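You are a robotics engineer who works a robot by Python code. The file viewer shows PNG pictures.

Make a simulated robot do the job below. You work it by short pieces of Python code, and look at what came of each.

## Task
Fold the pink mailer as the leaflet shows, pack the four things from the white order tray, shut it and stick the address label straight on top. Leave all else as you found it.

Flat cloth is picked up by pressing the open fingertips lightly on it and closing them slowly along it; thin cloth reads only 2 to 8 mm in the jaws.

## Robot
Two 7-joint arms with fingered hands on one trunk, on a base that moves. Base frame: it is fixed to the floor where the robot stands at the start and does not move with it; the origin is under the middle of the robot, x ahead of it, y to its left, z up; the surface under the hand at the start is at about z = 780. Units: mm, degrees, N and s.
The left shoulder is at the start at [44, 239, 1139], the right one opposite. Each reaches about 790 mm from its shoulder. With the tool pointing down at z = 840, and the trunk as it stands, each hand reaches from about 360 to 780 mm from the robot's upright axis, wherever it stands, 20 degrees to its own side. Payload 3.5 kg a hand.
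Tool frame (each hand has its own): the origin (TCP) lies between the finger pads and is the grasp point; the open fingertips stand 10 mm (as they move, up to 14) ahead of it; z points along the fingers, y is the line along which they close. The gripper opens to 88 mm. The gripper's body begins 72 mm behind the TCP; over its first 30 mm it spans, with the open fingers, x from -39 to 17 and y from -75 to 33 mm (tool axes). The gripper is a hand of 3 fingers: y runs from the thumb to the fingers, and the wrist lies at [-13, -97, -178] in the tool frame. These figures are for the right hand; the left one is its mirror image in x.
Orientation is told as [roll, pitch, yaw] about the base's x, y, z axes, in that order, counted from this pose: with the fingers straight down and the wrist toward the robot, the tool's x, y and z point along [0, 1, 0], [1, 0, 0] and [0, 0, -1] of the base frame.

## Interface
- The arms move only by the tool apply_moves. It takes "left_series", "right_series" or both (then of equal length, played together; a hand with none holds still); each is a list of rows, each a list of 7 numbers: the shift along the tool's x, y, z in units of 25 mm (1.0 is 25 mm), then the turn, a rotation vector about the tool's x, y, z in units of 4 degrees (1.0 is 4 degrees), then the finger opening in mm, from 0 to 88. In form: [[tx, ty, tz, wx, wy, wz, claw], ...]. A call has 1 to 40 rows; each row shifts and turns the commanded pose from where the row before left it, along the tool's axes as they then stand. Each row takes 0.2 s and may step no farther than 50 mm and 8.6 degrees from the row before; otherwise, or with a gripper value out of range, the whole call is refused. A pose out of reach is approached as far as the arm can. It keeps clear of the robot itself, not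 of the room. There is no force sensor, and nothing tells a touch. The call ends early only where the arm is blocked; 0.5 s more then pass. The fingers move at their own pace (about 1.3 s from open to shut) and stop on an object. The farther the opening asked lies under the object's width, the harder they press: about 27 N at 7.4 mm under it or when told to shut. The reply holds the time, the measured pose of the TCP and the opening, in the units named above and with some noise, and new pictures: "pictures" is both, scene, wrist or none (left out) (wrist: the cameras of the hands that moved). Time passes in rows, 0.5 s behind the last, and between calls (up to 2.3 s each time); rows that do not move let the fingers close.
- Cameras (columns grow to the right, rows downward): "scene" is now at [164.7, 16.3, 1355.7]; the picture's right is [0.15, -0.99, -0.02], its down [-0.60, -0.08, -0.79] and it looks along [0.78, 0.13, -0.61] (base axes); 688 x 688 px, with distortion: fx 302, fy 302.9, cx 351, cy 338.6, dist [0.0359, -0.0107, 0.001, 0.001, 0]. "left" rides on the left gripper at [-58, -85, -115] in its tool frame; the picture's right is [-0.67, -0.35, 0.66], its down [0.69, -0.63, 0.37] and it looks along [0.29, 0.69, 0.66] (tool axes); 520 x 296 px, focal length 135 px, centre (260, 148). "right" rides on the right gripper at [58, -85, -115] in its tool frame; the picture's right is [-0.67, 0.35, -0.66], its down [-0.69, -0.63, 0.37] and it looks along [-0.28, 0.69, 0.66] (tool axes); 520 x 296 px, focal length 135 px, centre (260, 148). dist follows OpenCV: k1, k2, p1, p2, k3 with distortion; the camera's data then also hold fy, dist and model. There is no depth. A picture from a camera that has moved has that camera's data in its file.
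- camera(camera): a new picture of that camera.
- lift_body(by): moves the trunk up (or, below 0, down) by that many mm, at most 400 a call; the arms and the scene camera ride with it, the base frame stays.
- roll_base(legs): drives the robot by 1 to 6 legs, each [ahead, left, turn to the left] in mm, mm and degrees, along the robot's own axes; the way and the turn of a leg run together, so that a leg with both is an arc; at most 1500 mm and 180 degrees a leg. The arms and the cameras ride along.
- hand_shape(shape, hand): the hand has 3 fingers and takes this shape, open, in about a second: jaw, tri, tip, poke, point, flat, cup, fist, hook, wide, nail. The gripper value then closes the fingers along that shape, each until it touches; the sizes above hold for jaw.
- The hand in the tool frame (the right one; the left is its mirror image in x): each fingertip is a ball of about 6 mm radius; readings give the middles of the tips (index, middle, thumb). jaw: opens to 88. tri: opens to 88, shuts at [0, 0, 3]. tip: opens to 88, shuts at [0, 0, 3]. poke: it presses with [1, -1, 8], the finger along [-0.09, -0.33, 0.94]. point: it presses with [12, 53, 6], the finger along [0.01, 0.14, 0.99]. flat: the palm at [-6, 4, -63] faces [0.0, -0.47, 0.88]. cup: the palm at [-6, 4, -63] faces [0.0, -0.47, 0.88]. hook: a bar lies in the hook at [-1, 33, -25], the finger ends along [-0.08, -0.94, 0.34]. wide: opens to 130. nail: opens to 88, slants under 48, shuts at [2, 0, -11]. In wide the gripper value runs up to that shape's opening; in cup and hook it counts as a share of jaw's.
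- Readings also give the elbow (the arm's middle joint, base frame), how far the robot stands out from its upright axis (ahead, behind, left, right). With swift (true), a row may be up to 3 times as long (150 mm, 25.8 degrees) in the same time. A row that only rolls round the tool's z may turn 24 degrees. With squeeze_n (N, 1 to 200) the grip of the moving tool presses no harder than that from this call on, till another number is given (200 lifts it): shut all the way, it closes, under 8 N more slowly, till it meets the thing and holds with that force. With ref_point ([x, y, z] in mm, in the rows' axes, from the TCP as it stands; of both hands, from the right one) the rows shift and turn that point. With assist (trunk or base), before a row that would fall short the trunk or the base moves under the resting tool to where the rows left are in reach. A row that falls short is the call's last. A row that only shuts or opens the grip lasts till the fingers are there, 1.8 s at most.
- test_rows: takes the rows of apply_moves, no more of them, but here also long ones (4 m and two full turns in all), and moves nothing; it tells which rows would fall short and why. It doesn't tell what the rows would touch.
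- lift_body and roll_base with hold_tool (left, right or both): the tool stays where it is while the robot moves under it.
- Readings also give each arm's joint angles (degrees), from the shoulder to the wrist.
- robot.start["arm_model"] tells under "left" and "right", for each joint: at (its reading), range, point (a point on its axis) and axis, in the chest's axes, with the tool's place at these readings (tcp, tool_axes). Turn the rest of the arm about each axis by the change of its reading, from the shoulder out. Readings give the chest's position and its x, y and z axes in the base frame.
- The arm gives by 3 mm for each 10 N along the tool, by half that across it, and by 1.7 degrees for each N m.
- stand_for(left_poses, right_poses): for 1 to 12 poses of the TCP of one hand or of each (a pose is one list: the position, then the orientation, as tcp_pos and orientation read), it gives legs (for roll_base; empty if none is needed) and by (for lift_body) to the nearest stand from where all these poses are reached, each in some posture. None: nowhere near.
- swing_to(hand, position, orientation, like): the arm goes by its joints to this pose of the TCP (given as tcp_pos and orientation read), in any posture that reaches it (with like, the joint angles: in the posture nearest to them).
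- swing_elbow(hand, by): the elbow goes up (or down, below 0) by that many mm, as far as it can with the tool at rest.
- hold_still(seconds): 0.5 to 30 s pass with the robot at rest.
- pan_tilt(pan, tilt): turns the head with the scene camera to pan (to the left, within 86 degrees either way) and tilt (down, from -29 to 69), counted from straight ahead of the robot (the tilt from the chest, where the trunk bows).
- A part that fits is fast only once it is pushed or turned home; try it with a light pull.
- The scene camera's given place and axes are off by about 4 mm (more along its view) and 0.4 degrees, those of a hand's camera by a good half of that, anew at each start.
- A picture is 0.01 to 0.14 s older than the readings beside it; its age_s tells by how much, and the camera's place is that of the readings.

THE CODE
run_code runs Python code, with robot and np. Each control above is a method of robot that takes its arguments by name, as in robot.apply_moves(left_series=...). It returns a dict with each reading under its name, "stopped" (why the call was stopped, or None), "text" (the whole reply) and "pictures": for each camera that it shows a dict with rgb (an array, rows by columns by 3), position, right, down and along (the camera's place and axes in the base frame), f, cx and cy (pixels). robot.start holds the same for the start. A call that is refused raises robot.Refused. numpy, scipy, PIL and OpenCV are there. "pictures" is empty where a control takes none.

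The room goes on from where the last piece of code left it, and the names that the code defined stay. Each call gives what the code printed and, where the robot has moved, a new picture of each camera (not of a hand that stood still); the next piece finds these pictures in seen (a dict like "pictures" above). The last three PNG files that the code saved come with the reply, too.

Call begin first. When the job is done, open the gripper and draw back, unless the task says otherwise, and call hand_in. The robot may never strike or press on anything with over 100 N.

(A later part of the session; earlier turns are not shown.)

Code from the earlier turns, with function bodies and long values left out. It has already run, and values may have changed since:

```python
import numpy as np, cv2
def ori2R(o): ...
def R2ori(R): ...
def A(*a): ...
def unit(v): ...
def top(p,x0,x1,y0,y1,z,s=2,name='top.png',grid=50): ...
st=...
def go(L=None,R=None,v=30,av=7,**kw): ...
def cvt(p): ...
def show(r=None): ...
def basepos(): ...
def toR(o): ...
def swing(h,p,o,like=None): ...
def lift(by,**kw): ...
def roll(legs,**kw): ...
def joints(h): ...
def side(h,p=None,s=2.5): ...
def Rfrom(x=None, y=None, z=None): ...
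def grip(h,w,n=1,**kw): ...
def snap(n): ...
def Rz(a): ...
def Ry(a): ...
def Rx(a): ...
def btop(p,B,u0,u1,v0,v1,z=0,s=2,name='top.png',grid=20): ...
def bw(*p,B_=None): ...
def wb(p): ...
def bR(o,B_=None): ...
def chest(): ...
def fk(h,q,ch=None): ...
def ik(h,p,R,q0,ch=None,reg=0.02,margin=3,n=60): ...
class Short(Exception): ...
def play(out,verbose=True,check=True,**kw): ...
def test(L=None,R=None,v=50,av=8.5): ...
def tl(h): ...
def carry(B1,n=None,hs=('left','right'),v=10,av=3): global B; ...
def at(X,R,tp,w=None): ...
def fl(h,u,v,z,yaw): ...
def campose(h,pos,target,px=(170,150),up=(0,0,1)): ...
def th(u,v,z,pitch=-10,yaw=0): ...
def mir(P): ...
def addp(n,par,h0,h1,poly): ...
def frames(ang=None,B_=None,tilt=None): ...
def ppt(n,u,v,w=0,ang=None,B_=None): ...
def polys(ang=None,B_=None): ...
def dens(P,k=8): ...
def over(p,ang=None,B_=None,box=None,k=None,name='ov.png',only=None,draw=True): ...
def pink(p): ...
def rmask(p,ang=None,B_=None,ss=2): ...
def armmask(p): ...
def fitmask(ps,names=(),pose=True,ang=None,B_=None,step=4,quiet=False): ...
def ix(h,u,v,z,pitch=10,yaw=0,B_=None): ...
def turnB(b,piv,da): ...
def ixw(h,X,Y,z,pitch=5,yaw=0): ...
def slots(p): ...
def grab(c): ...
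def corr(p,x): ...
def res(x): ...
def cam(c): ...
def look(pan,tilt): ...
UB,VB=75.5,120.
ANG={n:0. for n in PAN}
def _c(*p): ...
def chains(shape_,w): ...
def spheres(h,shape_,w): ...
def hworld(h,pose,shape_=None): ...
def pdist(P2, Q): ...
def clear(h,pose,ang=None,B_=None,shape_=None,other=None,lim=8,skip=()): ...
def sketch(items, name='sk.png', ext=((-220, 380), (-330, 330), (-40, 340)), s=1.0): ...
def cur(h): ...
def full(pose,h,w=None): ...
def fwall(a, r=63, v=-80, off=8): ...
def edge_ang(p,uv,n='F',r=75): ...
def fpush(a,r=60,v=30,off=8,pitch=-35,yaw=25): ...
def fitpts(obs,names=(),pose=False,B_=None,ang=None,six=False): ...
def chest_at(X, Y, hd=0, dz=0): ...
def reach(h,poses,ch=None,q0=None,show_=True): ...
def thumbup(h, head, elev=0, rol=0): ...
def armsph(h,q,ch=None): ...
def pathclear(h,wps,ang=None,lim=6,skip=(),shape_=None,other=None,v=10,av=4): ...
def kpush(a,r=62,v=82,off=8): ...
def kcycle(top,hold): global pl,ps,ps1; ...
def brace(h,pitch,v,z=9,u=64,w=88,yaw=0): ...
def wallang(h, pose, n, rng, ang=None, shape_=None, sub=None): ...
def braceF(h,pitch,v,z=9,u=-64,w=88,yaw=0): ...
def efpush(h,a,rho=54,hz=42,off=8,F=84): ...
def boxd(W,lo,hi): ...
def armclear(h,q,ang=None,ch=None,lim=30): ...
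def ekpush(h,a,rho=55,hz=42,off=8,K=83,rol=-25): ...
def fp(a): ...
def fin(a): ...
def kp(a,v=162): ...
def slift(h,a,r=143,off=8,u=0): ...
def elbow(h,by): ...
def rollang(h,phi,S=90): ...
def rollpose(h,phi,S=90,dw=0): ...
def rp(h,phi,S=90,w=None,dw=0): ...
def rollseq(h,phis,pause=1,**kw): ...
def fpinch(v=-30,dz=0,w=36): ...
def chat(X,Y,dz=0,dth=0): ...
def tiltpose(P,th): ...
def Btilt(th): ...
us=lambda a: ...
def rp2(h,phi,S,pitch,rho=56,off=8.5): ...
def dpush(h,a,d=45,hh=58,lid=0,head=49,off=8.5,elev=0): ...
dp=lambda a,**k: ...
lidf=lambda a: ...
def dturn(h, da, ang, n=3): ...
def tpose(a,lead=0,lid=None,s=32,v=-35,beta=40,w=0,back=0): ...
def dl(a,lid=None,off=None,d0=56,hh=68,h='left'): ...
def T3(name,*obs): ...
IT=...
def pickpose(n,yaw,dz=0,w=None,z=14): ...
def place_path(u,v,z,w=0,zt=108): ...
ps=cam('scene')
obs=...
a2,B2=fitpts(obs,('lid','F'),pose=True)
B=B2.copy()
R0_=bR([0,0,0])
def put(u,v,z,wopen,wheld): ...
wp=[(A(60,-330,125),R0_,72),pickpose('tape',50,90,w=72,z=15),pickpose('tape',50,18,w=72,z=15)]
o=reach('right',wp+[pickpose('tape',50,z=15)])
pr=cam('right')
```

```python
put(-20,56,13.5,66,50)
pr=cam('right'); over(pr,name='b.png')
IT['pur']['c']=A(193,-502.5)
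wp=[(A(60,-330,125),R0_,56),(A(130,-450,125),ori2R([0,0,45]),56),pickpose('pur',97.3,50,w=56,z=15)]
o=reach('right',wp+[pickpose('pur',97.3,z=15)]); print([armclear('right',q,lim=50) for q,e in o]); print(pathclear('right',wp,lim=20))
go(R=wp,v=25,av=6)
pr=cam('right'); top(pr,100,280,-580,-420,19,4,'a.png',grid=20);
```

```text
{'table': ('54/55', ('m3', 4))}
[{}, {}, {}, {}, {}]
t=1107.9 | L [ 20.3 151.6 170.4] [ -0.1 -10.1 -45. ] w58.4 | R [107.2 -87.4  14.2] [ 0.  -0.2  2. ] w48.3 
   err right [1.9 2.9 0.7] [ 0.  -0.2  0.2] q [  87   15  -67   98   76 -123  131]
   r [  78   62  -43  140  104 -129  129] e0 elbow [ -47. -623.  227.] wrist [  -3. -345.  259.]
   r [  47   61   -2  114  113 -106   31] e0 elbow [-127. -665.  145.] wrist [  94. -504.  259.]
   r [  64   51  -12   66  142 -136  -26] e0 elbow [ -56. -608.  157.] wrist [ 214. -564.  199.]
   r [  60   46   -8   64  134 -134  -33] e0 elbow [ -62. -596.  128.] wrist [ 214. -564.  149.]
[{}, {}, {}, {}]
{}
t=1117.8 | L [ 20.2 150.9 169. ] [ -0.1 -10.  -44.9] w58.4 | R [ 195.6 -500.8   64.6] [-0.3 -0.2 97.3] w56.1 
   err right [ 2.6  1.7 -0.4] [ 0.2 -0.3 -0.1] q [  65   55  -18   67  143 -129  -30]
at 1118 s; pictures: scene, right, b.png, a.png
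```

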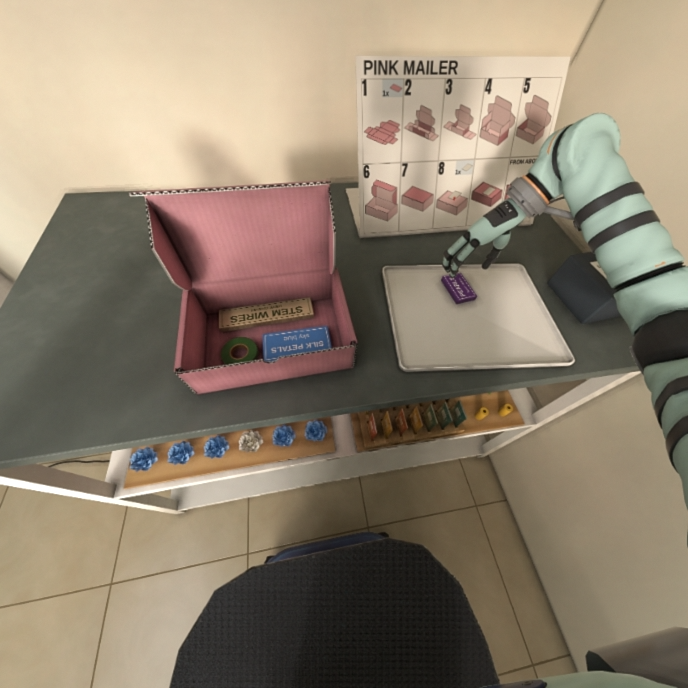

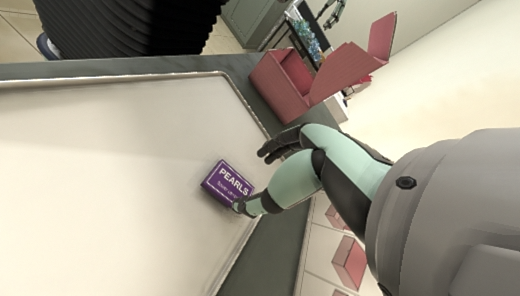

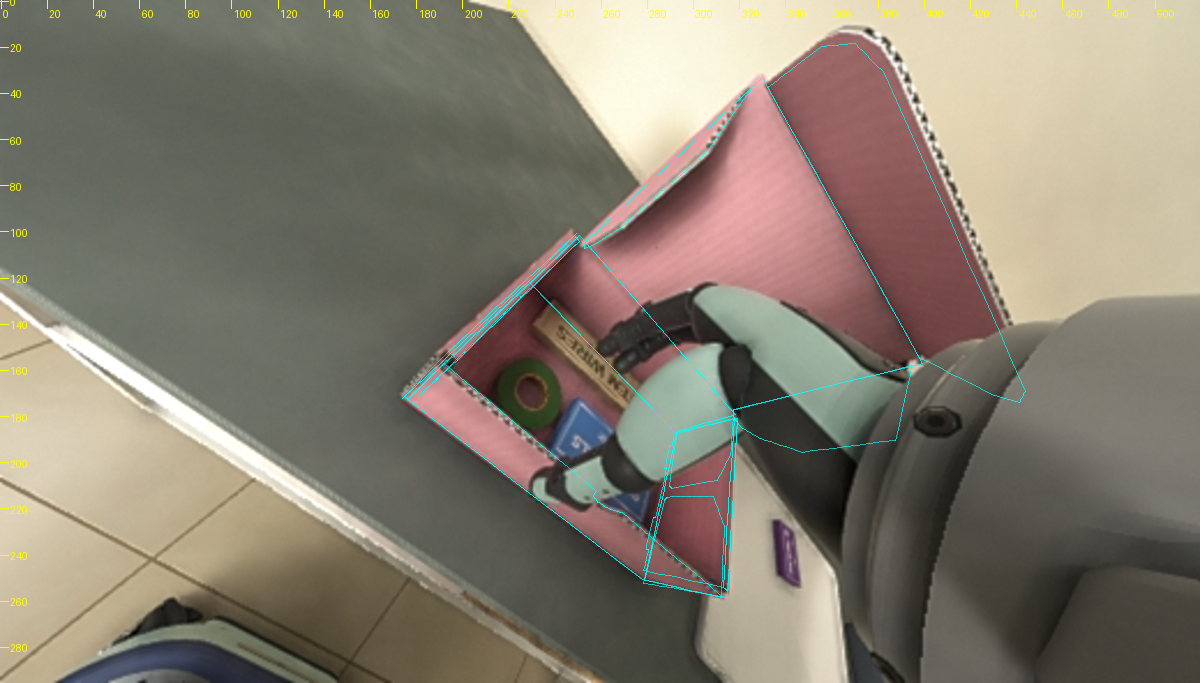

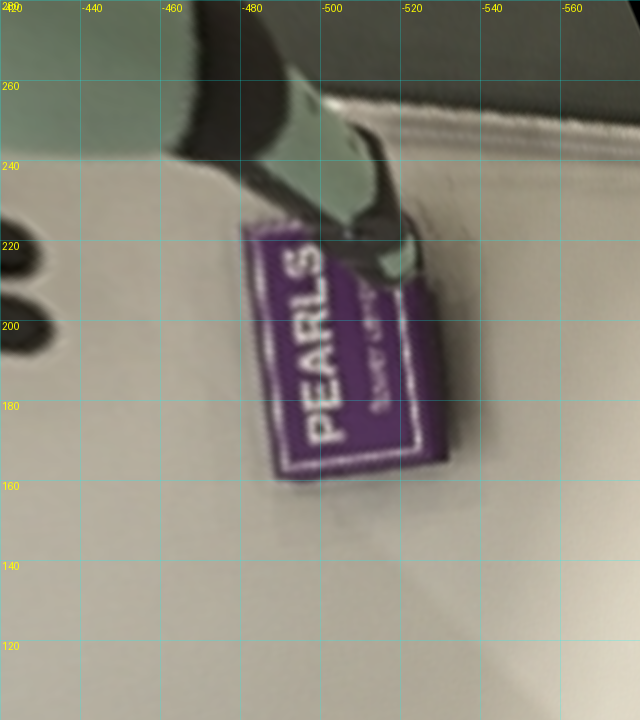

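```python
IT['pur']['c']=A(192.5,-504.5)
go(R=[pickpose('pur',97.3,18,z=16)],v=20,verbose=False)
go(R=[pickpose('pur',97.3,z=16)],v=7)
grip('right',0,squeeze_n=12); show(); print(tl('right'))
go(R=[pickpose('pur',97.3,24,z=15)],v=8,verbose=False)
go(R=[pickpose('pur',97.3,95,z=15)],v=20)
assert 30<st.r['right_width']<44
put(-20,-30,26.5,54,38)
pr=cam('right'); over(pr,name='b.png')
go(R=[(A(40,-340,150),[0,-10,30],70)],v=25)
ps=cam('scene'); over(ps,name='a.png');
```

```text
t=1119.4 | L [ 19.8 150.9 169.2] [ -0.1 -10.  -44.9] w58.4 | R [ 194.4 -502.9   16.8] [ 0.   0.  97.5] w56.1 
   err right [1.9 1.6 0.8] [0.  0.  0.1] q [  60   50  -14   65  136 -128  -36]
t=1120.7 | L [ 19.8 150.9 169.2] [ -0.1 -10.  -44.9] w58.4 | R [ 194.5 -502.8   17. ] [-0.1  0.  97.5] w37.4 
r z17.0 tips [[4.7, 24.8, 3.0], [-9.3, 23.9, 2.9], [-0.6, -26.0, 2.7]] tz [14.  14.1 14.3]
t=1123.1 | L [ 19.9 150.8 169.1] [ -0.1 -10.  -44.9] w58.4 | R [ 194.2 -502.9  110.3] [-0.1  0.  97.5] w35.2 
   err right [1.7 1.6 0.3] [ 0.  -0.1  0.1] q [  70   58  -20   67  150 -133  -25]
{}
[{}, {}, {}, {}, {}]
t=1132.4 | L [ 20.  151.3 168.7] [ -0.1 -10.1 -45. ] w58.4 | R [ 109.9 -174.4   28.7] [ 0.2 -0.2  2. ] w35.1 
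   err right [1.9 1.9 2.2] [ 0.2 -0.2  0.2] q [  83   31  -64  114   79 -124  130]
Traceback (most recent call last):
  File "code172", line 10, in <module>
    go(R=[(A(40,-340,150),[0,-10,30],70)],v=25)
    ~~^^^^^^^^^^^^^^^^^^^^^^^^^^^^^^^^^^^^^^^^^
Short: TEST: right hand would fall short: row 6, 7 (row 6: joint 4 at its end (1 is at the shoulder); short by 21.0 mm and 4.0 degrees; another posture of the arm reaches the last pose; with assist the robot looks for a place from which the rows are in reach)
right fingertips at the last pose, as now bent (base frame): [[501.0, 204.0, 933.0], [510.0, 193.0, 933.0], [454.0, 158.0, 921.0]]
at 1136 s; pictures: scene, right, b.png
```

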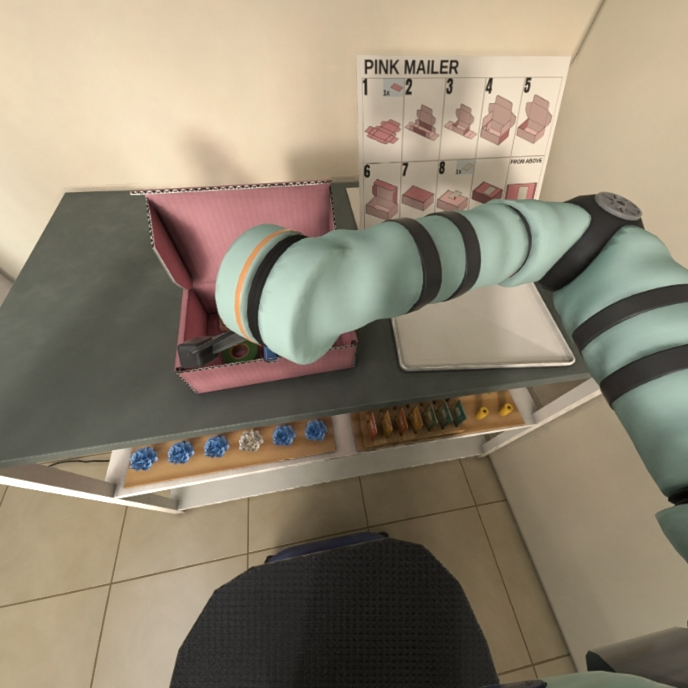

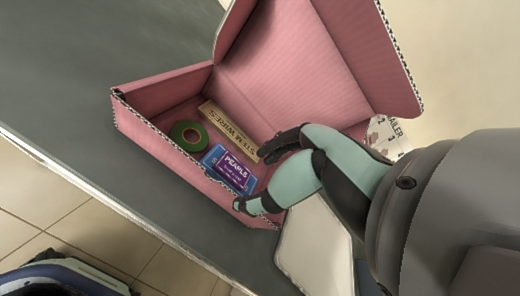

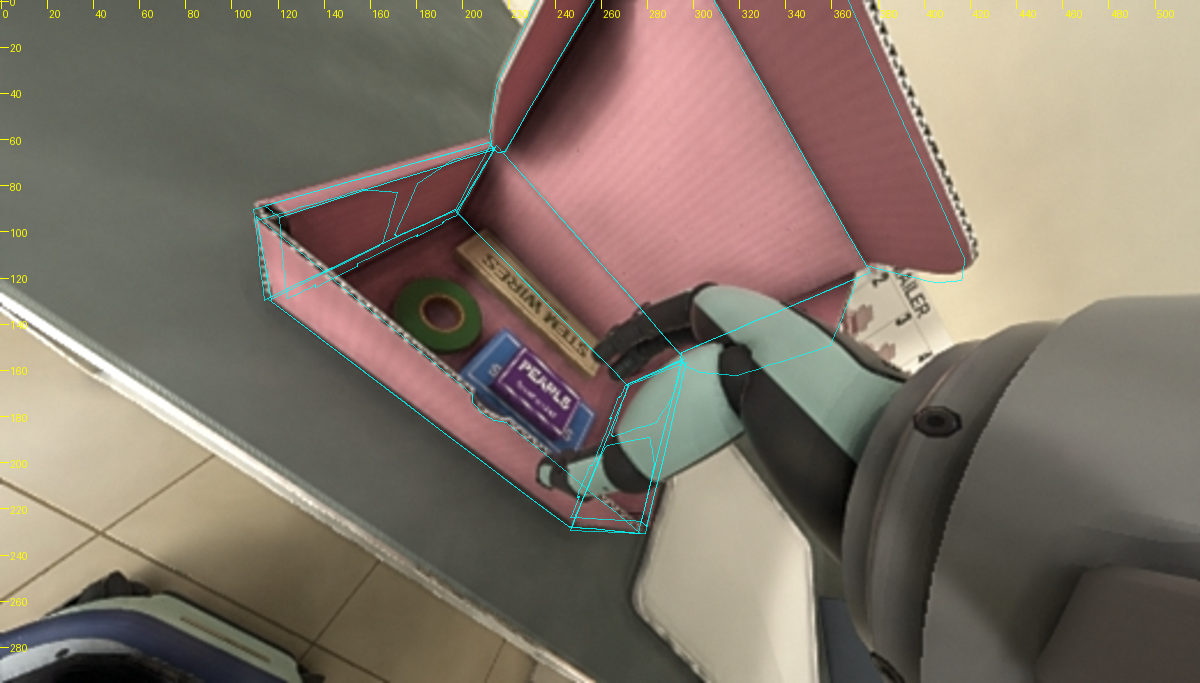

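```python
Lv=(A(120,110,150),[0,-10,-85],88)
o=reach('left',[Lv]); print(pathclear('left',[(Lv[0],toR(Lv[1]),88)],lim=30))
go(L=[Lv],v=25,verbose=False)
R1=(bw(-90,-10,200),R0_,54); R2=(bw(-70,10,300),bR([0,4,0]),40); R3=(bw(40,10,295),bR([0,8,0]),26)
print(pathclear('right',[R1,R2,R3],lim=25))
o=reach('right',[R1,R2,R3]); print([armclear('right',q,lim=40) for q,e in o])
test(R=[R1,R2,R3])
pl=cam('left'); over(pl,name='b.png',box=(140,0,400,200));
```

```text
l [  50   58    6   93  152 -130   -2] e0 elbow [-109.  274.  141.] wrist [125. 197. 271.]
{}
{}
   r [ 115   35  -63  120  122 -135  153] e0 elbow [  21. -448.  342.] wrist [ -26. -173.  334.]
   r [ 126   34  -57  101  135 -138  143] e0 elbow [   3. -426.  398.] wrist [   3. -152.  438.]
   r [ 117   23  -47   73  118 -141  119] e0 elbow [  20. -387.  342.] wrist [ 123. -149.  436.]
[{}, {}, {}]
['every row is in reach']
at 1138 s; pictures: scene, left, b.png
```

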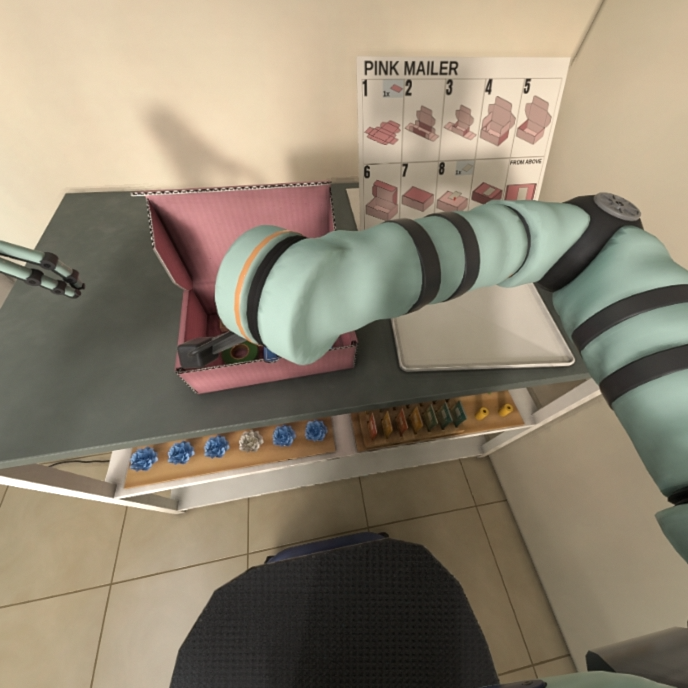

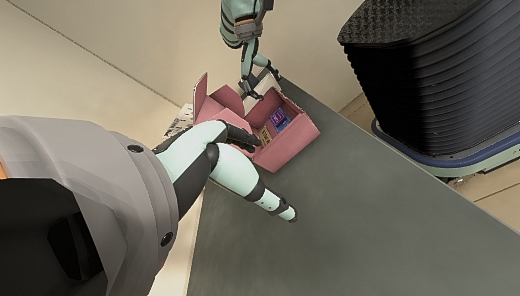

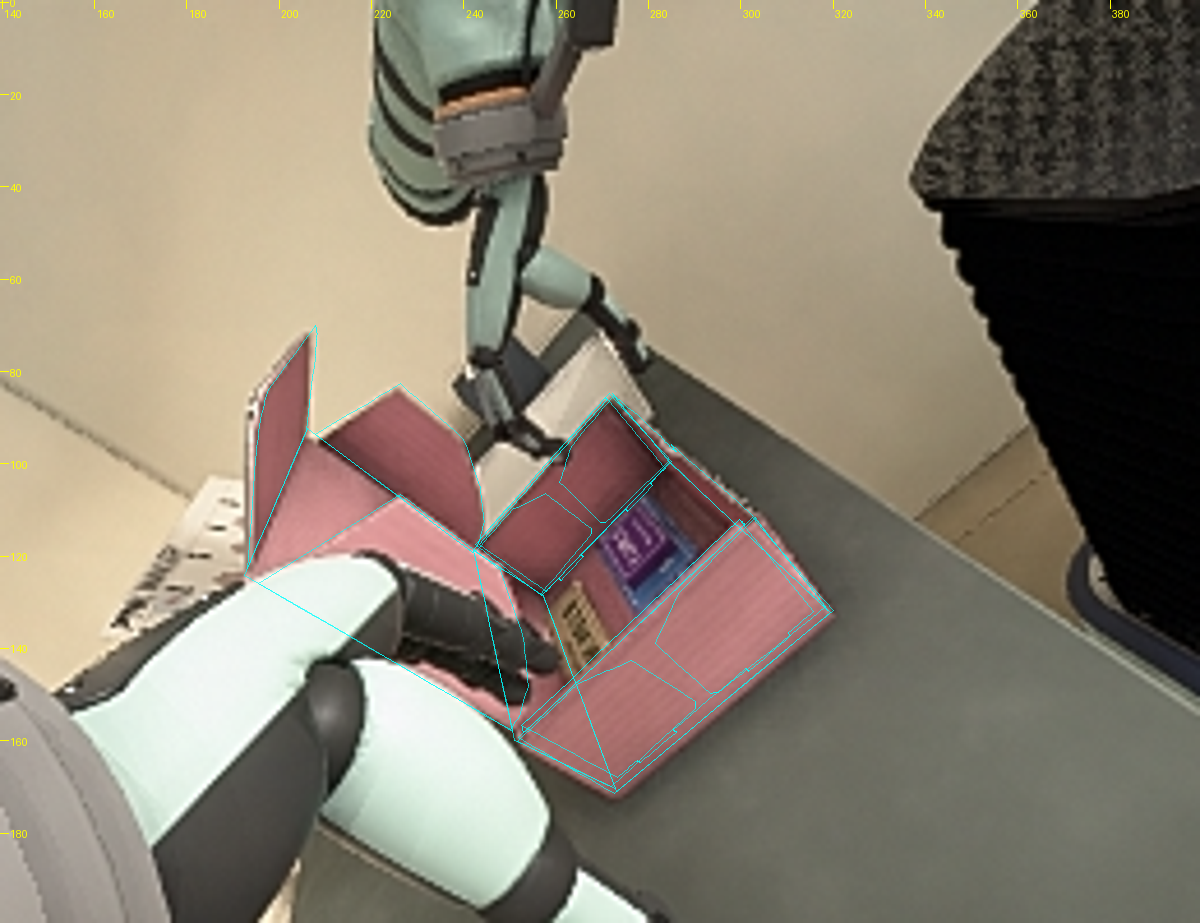

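```python
ANG['tuck']=61.5
Lv=(A(215,70,110),[0,0,-85],88)
print(pathclear('left',[(Lv[0],toR(Lv[1]),88)],lim=30))
go(L=[Lv],v=25,verbose=False)
go(R=[R1,R2,R3],v=25)
pl=cam('left'); ps=cam('scene'); pr=cam('right'); over(pl,name='b.png',box=(160,0,400,200)); over(ps,name='a.png'); over(pr,name='c.png');
```

```text
{}
t=1143.1 | L [214.5  70.5 109.5] [ -0.1  -0.1 -85.1] w86.2 | R [ 167.8 -132.4  296.4] [-0.1  8.   1.9] w24.2 
   err right [1.1 2.  1.4] [-0.1 -0.   0.1] q [ 118   25  -50   74  119 -137  117]
at 1143 s; pictures: scene, right, left, b.png, a.png, c.png
```

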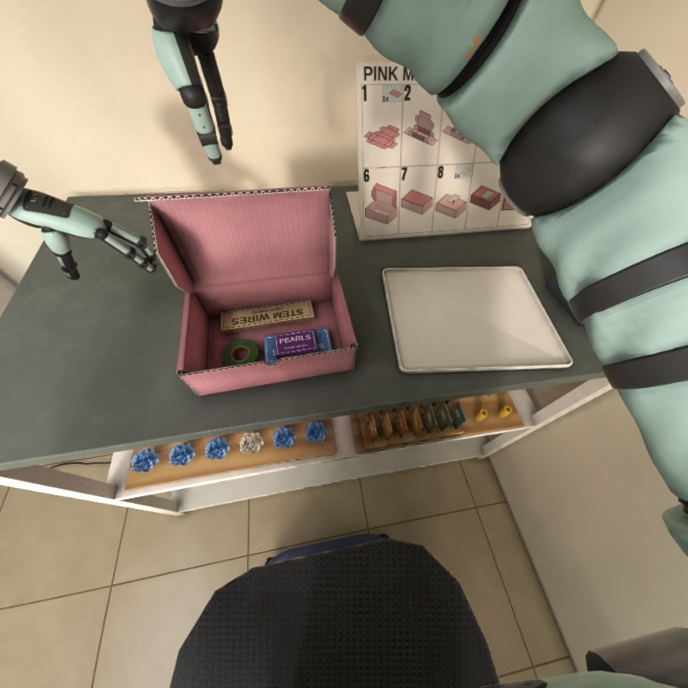

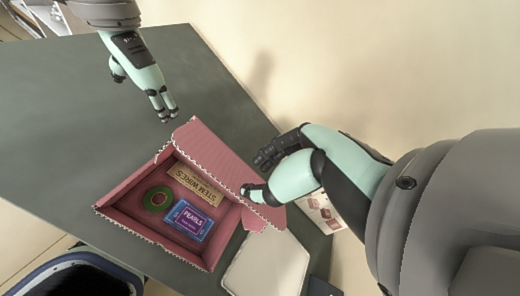

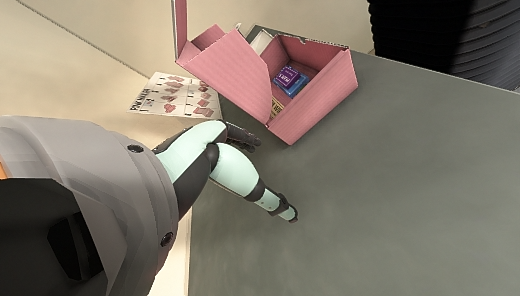

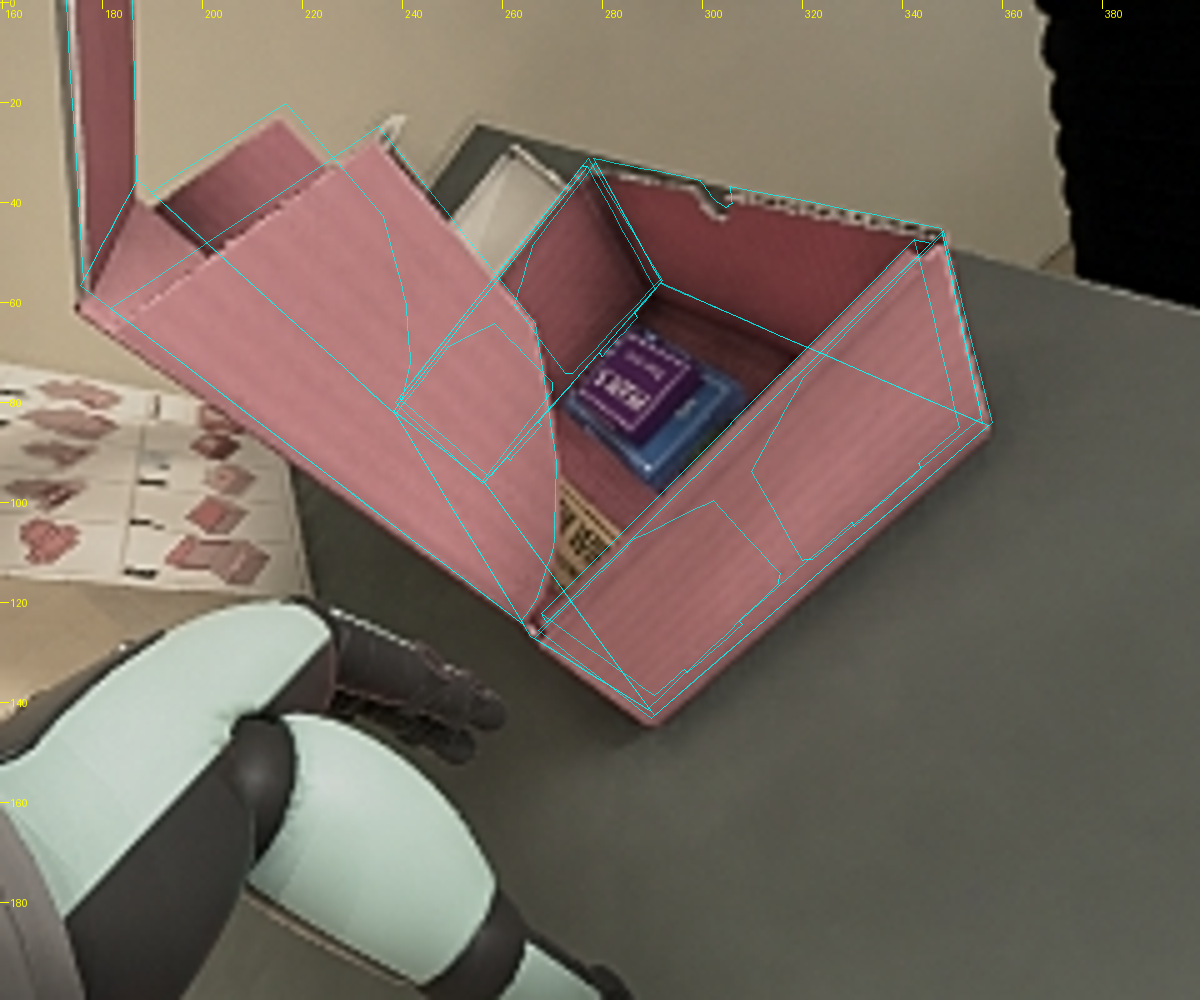

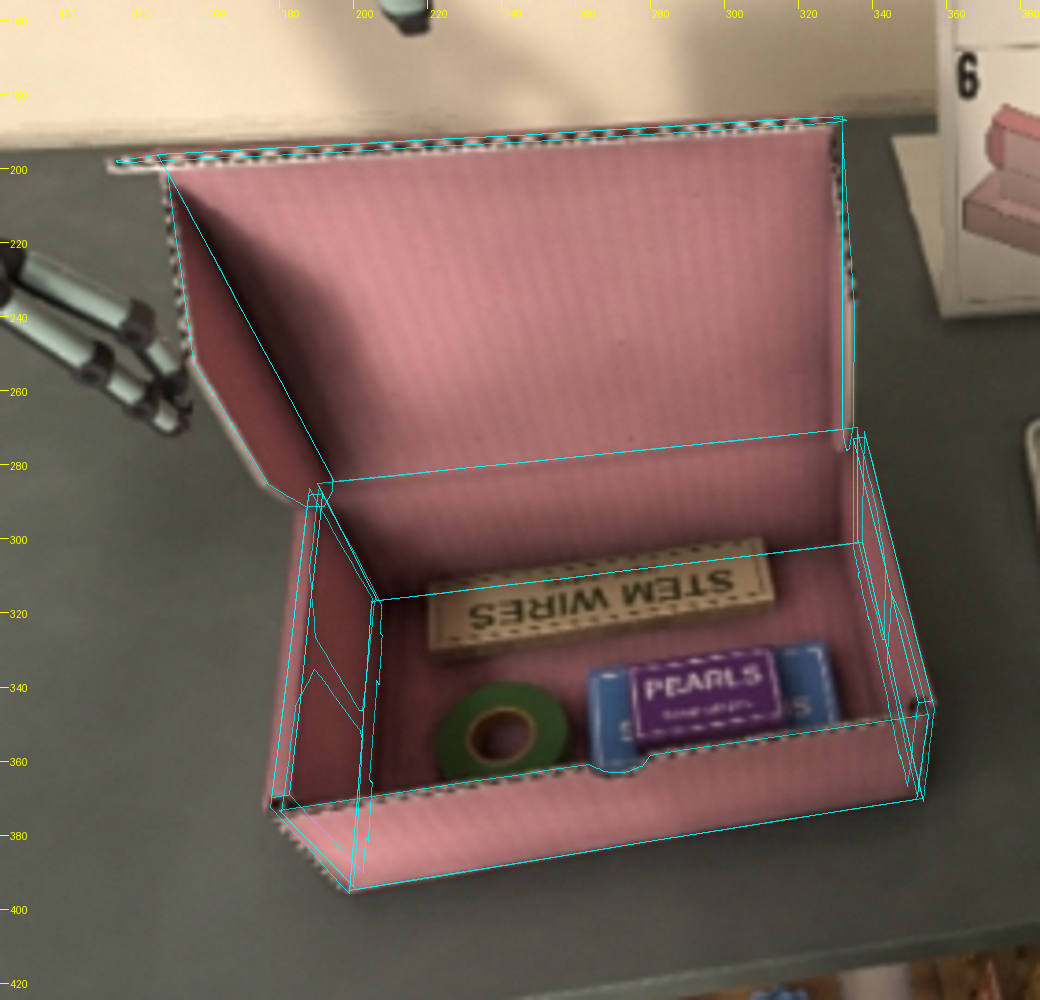

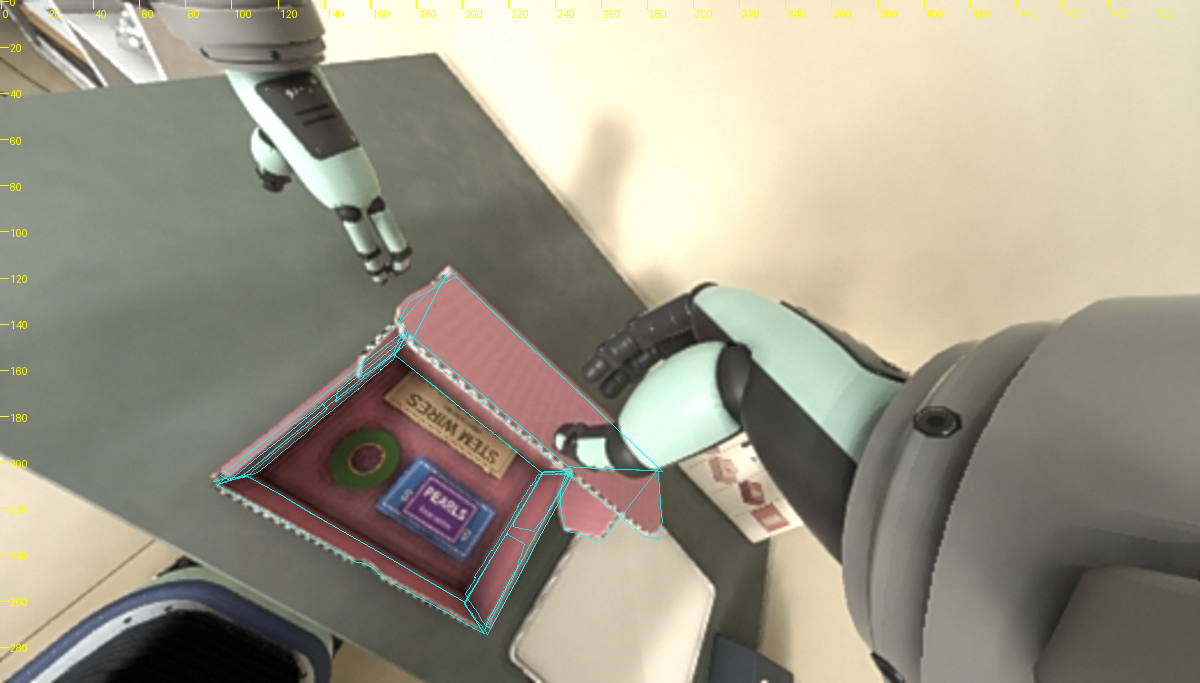

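```python
B=A(*bw(0,1,0)[:2],B[2])
def TIPS(w): return A(0,-(w/2+6.3),2.7),A(-2,w/2+6,3.3)
def cpose(th,a,s,dl_=0,v=10,w=26,pmax=8,K=87,gap=0):
    ang={'K':K,'lid':th+90-K,'tuck':a}
    T=ppt('tuck',298+s,v,-8.5,ang); H=ppt('K',150.5,v,0,ang); T=T-dl_*unit(T-H)
    tp,fp=TIPS(w); R_,t_=frames(ang)['lid']
    for pitch in np.arange(pmax,-70,-0.25):
        P=at(T,bR([0,pitch,0]),tp,w); f=(P[0]+P[1]@fp-t_)@R_
        if -f[2]>=8.5+gap: break
    return P
seq1=[(0,61.5,21,-12),(0,61.5,21,0),(3,63,21,3),(7,64,20.5,5),(12,64,20,6),(18,64,19.5,6),(24,64,19,5),(30,64,18.5,4)]
for x in seq1+[(45,63,17,2),(55,63,16,1),(70,63,16,0)]:
    P=cpose(*x); print(x,wb(P[0]),R2ori(P[1])[1].round(1),clear('right',P,{'K':87,'lid':x[0]+3,'tuck':x[1]}))
go(R=[cpose(*seq1[0])],v=15,verbose=False)
go(R=[cpose(*x) for x in seq1[1:]],v=8)
pl=cam('left'); ps=cam('scene'); pr=cam('right'); a={'K':87,'lid':33,'tuck':66}
over(pl,a,name='b.png',box=(160,0,400,200)); over(ps,a,name='a.png'); over(pr,a,name='c.png');
```

```text
(0, 61.5, 21, -12) [ 83.5  10.  253.8] 8.0 {}
(0, 61.5, 21, 0) [ 84.5  10.  241.9] 8.0 {'tuck': ('t3', 1)}
(3, 63, 21, 3) [ 75.9  10.  237.5] 8.0 {'tuck': ('t3', -2)}
(7, 64, 20.5, 5) [ 65.4  10.  233.1] 8.0 {'tuck': ('t3', -4)}
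(12, 64, 20, 6) [ 52.6  10.  228.5] 8.0 {'tuck': ('t3', -5)}
(18, 64, 19.5, 6) [ 37.5  10.  222.8] 8.0 {'tuck': ('t3', -5)}
(24, 64, 19, 5) [ 22.6  10.  216.4] 8.0 {'tuck': ('t3', -4)}
(30, 64, 18.5, 4) [  8.4  10.  208.5] 8.0 {'tuck': ('t3', -3)}
(45, 63, 17, 2) [-22.7  10.  182.7] 8.0 {'lid': ('m3', 3), 'tuck': ('t3', -1)}
(55, 63, 16, 1) [-39.2  10.  162.2] 4.5 {'lid': ('m3', 0), 'tuck': ('t3', -1)}
(70, 63, 16, 0) [-58.2  10.  128.8] -10.5 {'lid': ('m3', 0), 'tuck': ('t3', 0)}
t=1148.7 | L [214.6  70.5 109.4] [ -0.1  -0.1 -85.1] w86.2 | R [ 135.3 -134.   209.9] [-0.1  8.   1.9] w24.1 
   err right [0.2 0.4 1.4] [-0.1 -0.   0.1] q [ 111   28  -55   92  116 -133  127]
at 1149 s; pictures: scene, right, b.png, a.png, c.png
```

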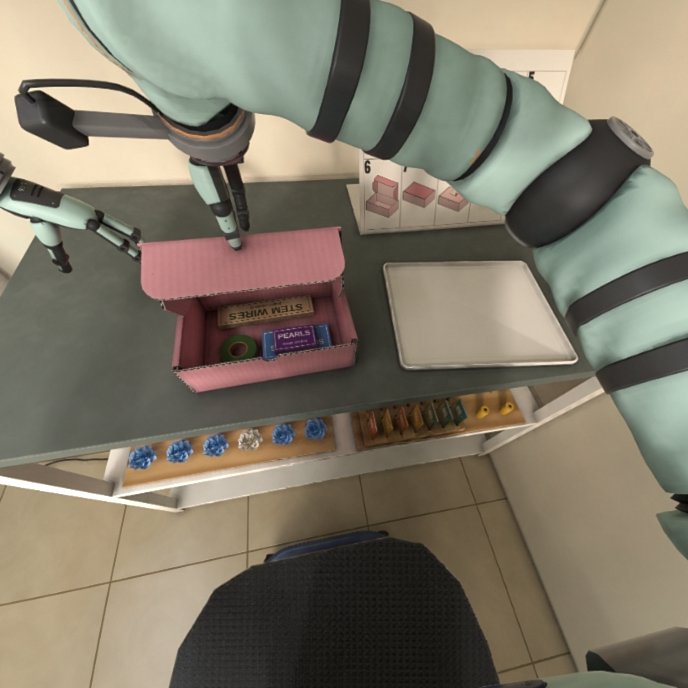

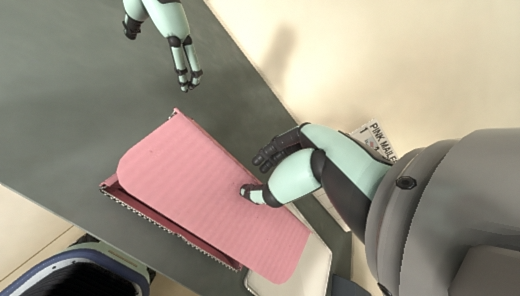

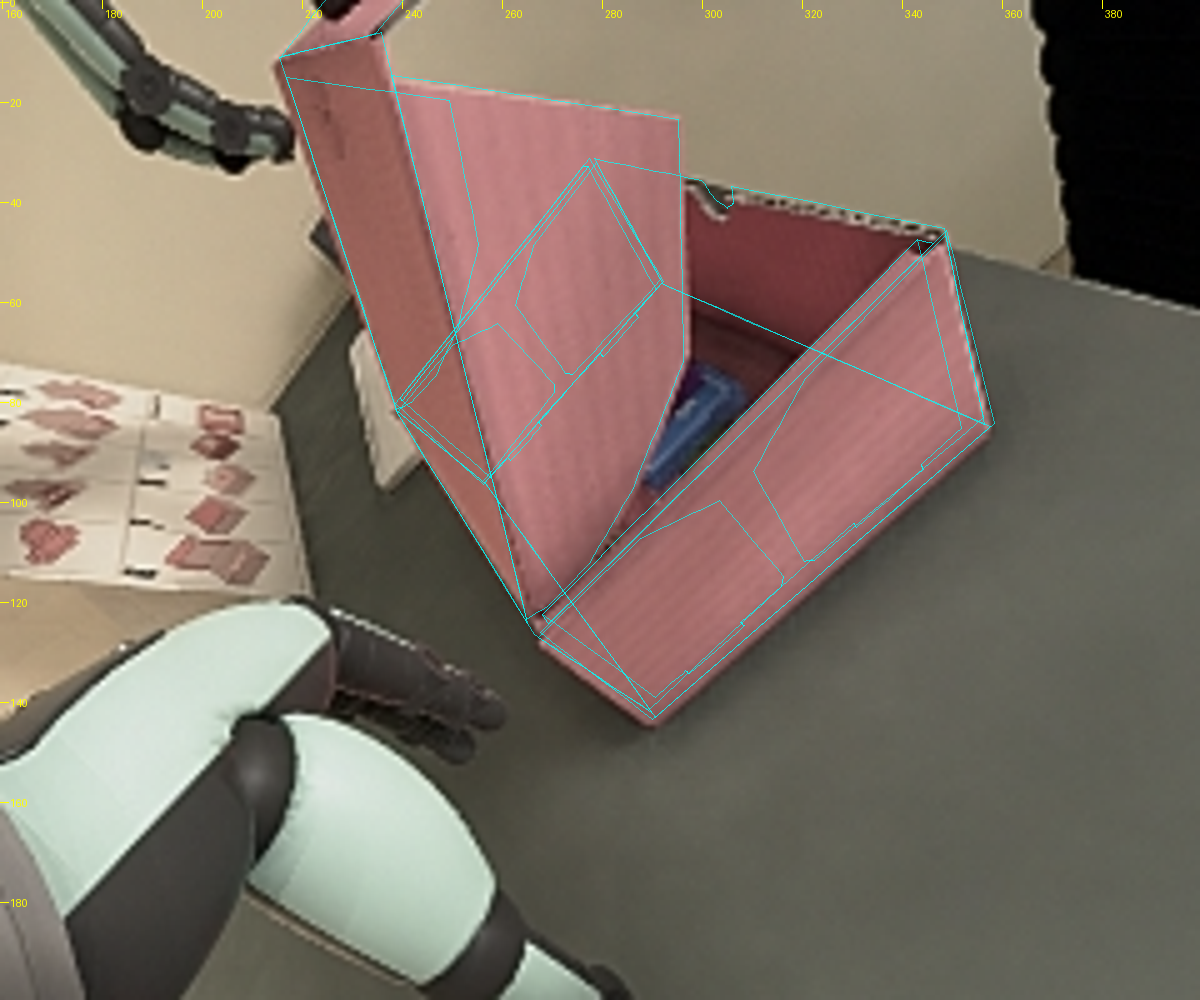

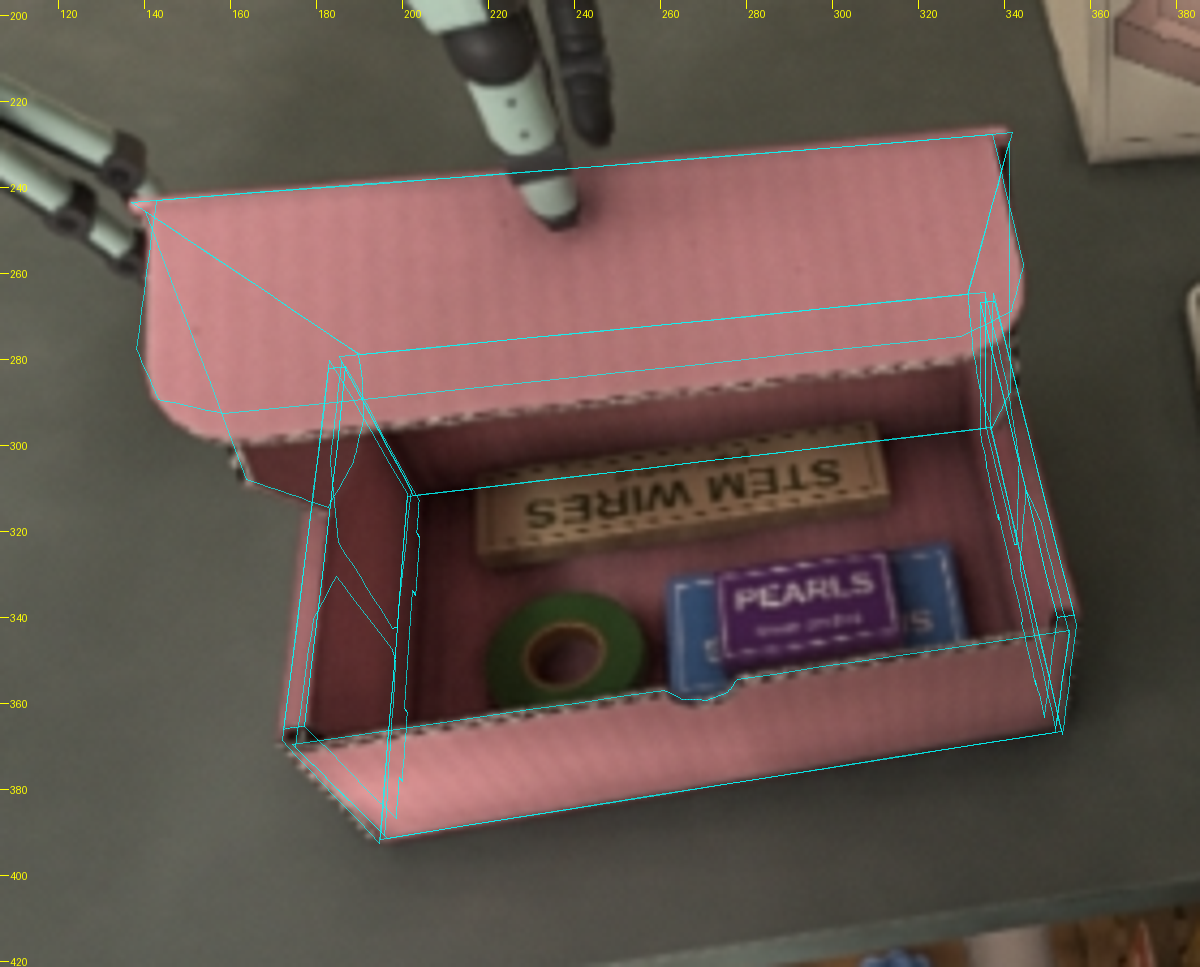

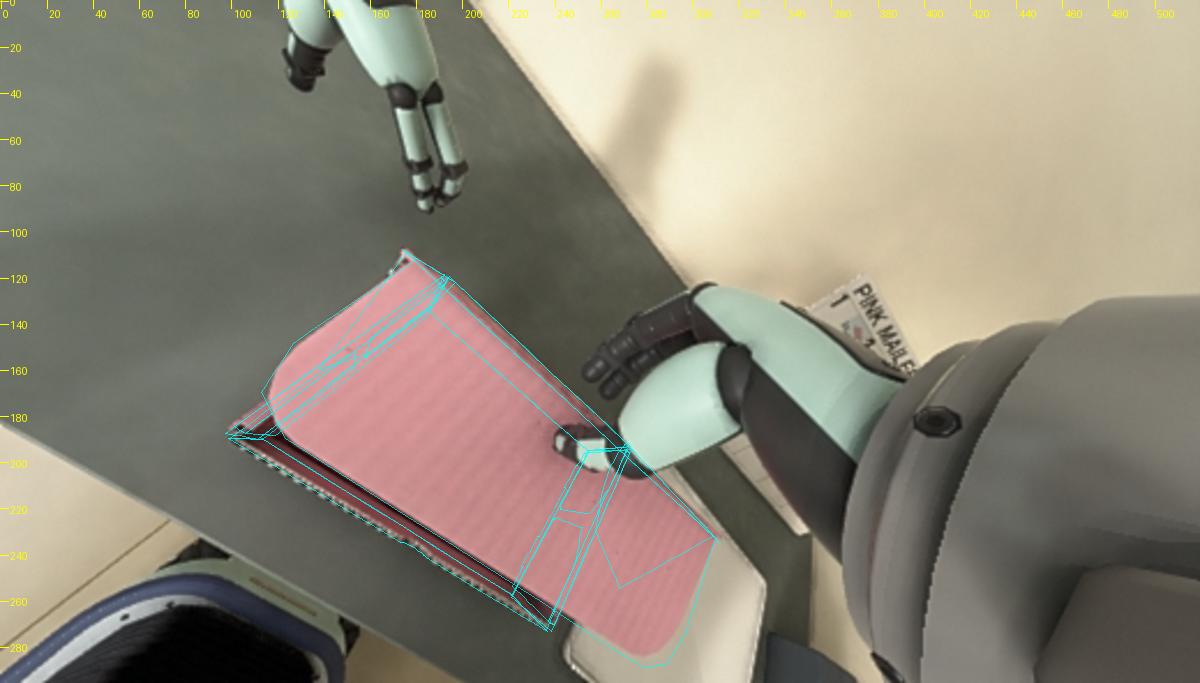

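```python
seq2=[(36,66,18,3),(42,66,17.5,2),(48,66,17,1.5),(55,65,16.5,1)]
go(R=[cpose(*x) for x in seq2],v=8)
pl=cam('left'); ps=cam('scene'); pr=cam('right'); a={'K':87,'lid':58,'tuck':68}
over(pl,a,name='b.png',box=(200,0,400,170),draw=False); over(ps,a,name='a.png',draw=False); over(pr,a,name='c.png');
```

```text
t=1151.6 | L [214.5  70.6 109.4] [ -0.1  -0.1 -85.1] w86.2 | R [  87.9 -134.5  162.8] [0.  2.4 2. ] w24.5 
   err right [0.8 1.5 0.9] [ 0.  -0.3  0.2] q [ 108   30  -62  109  111 -132  142]
at 1152 s; pictures: scene, right, b.png, a.png, c.png
```

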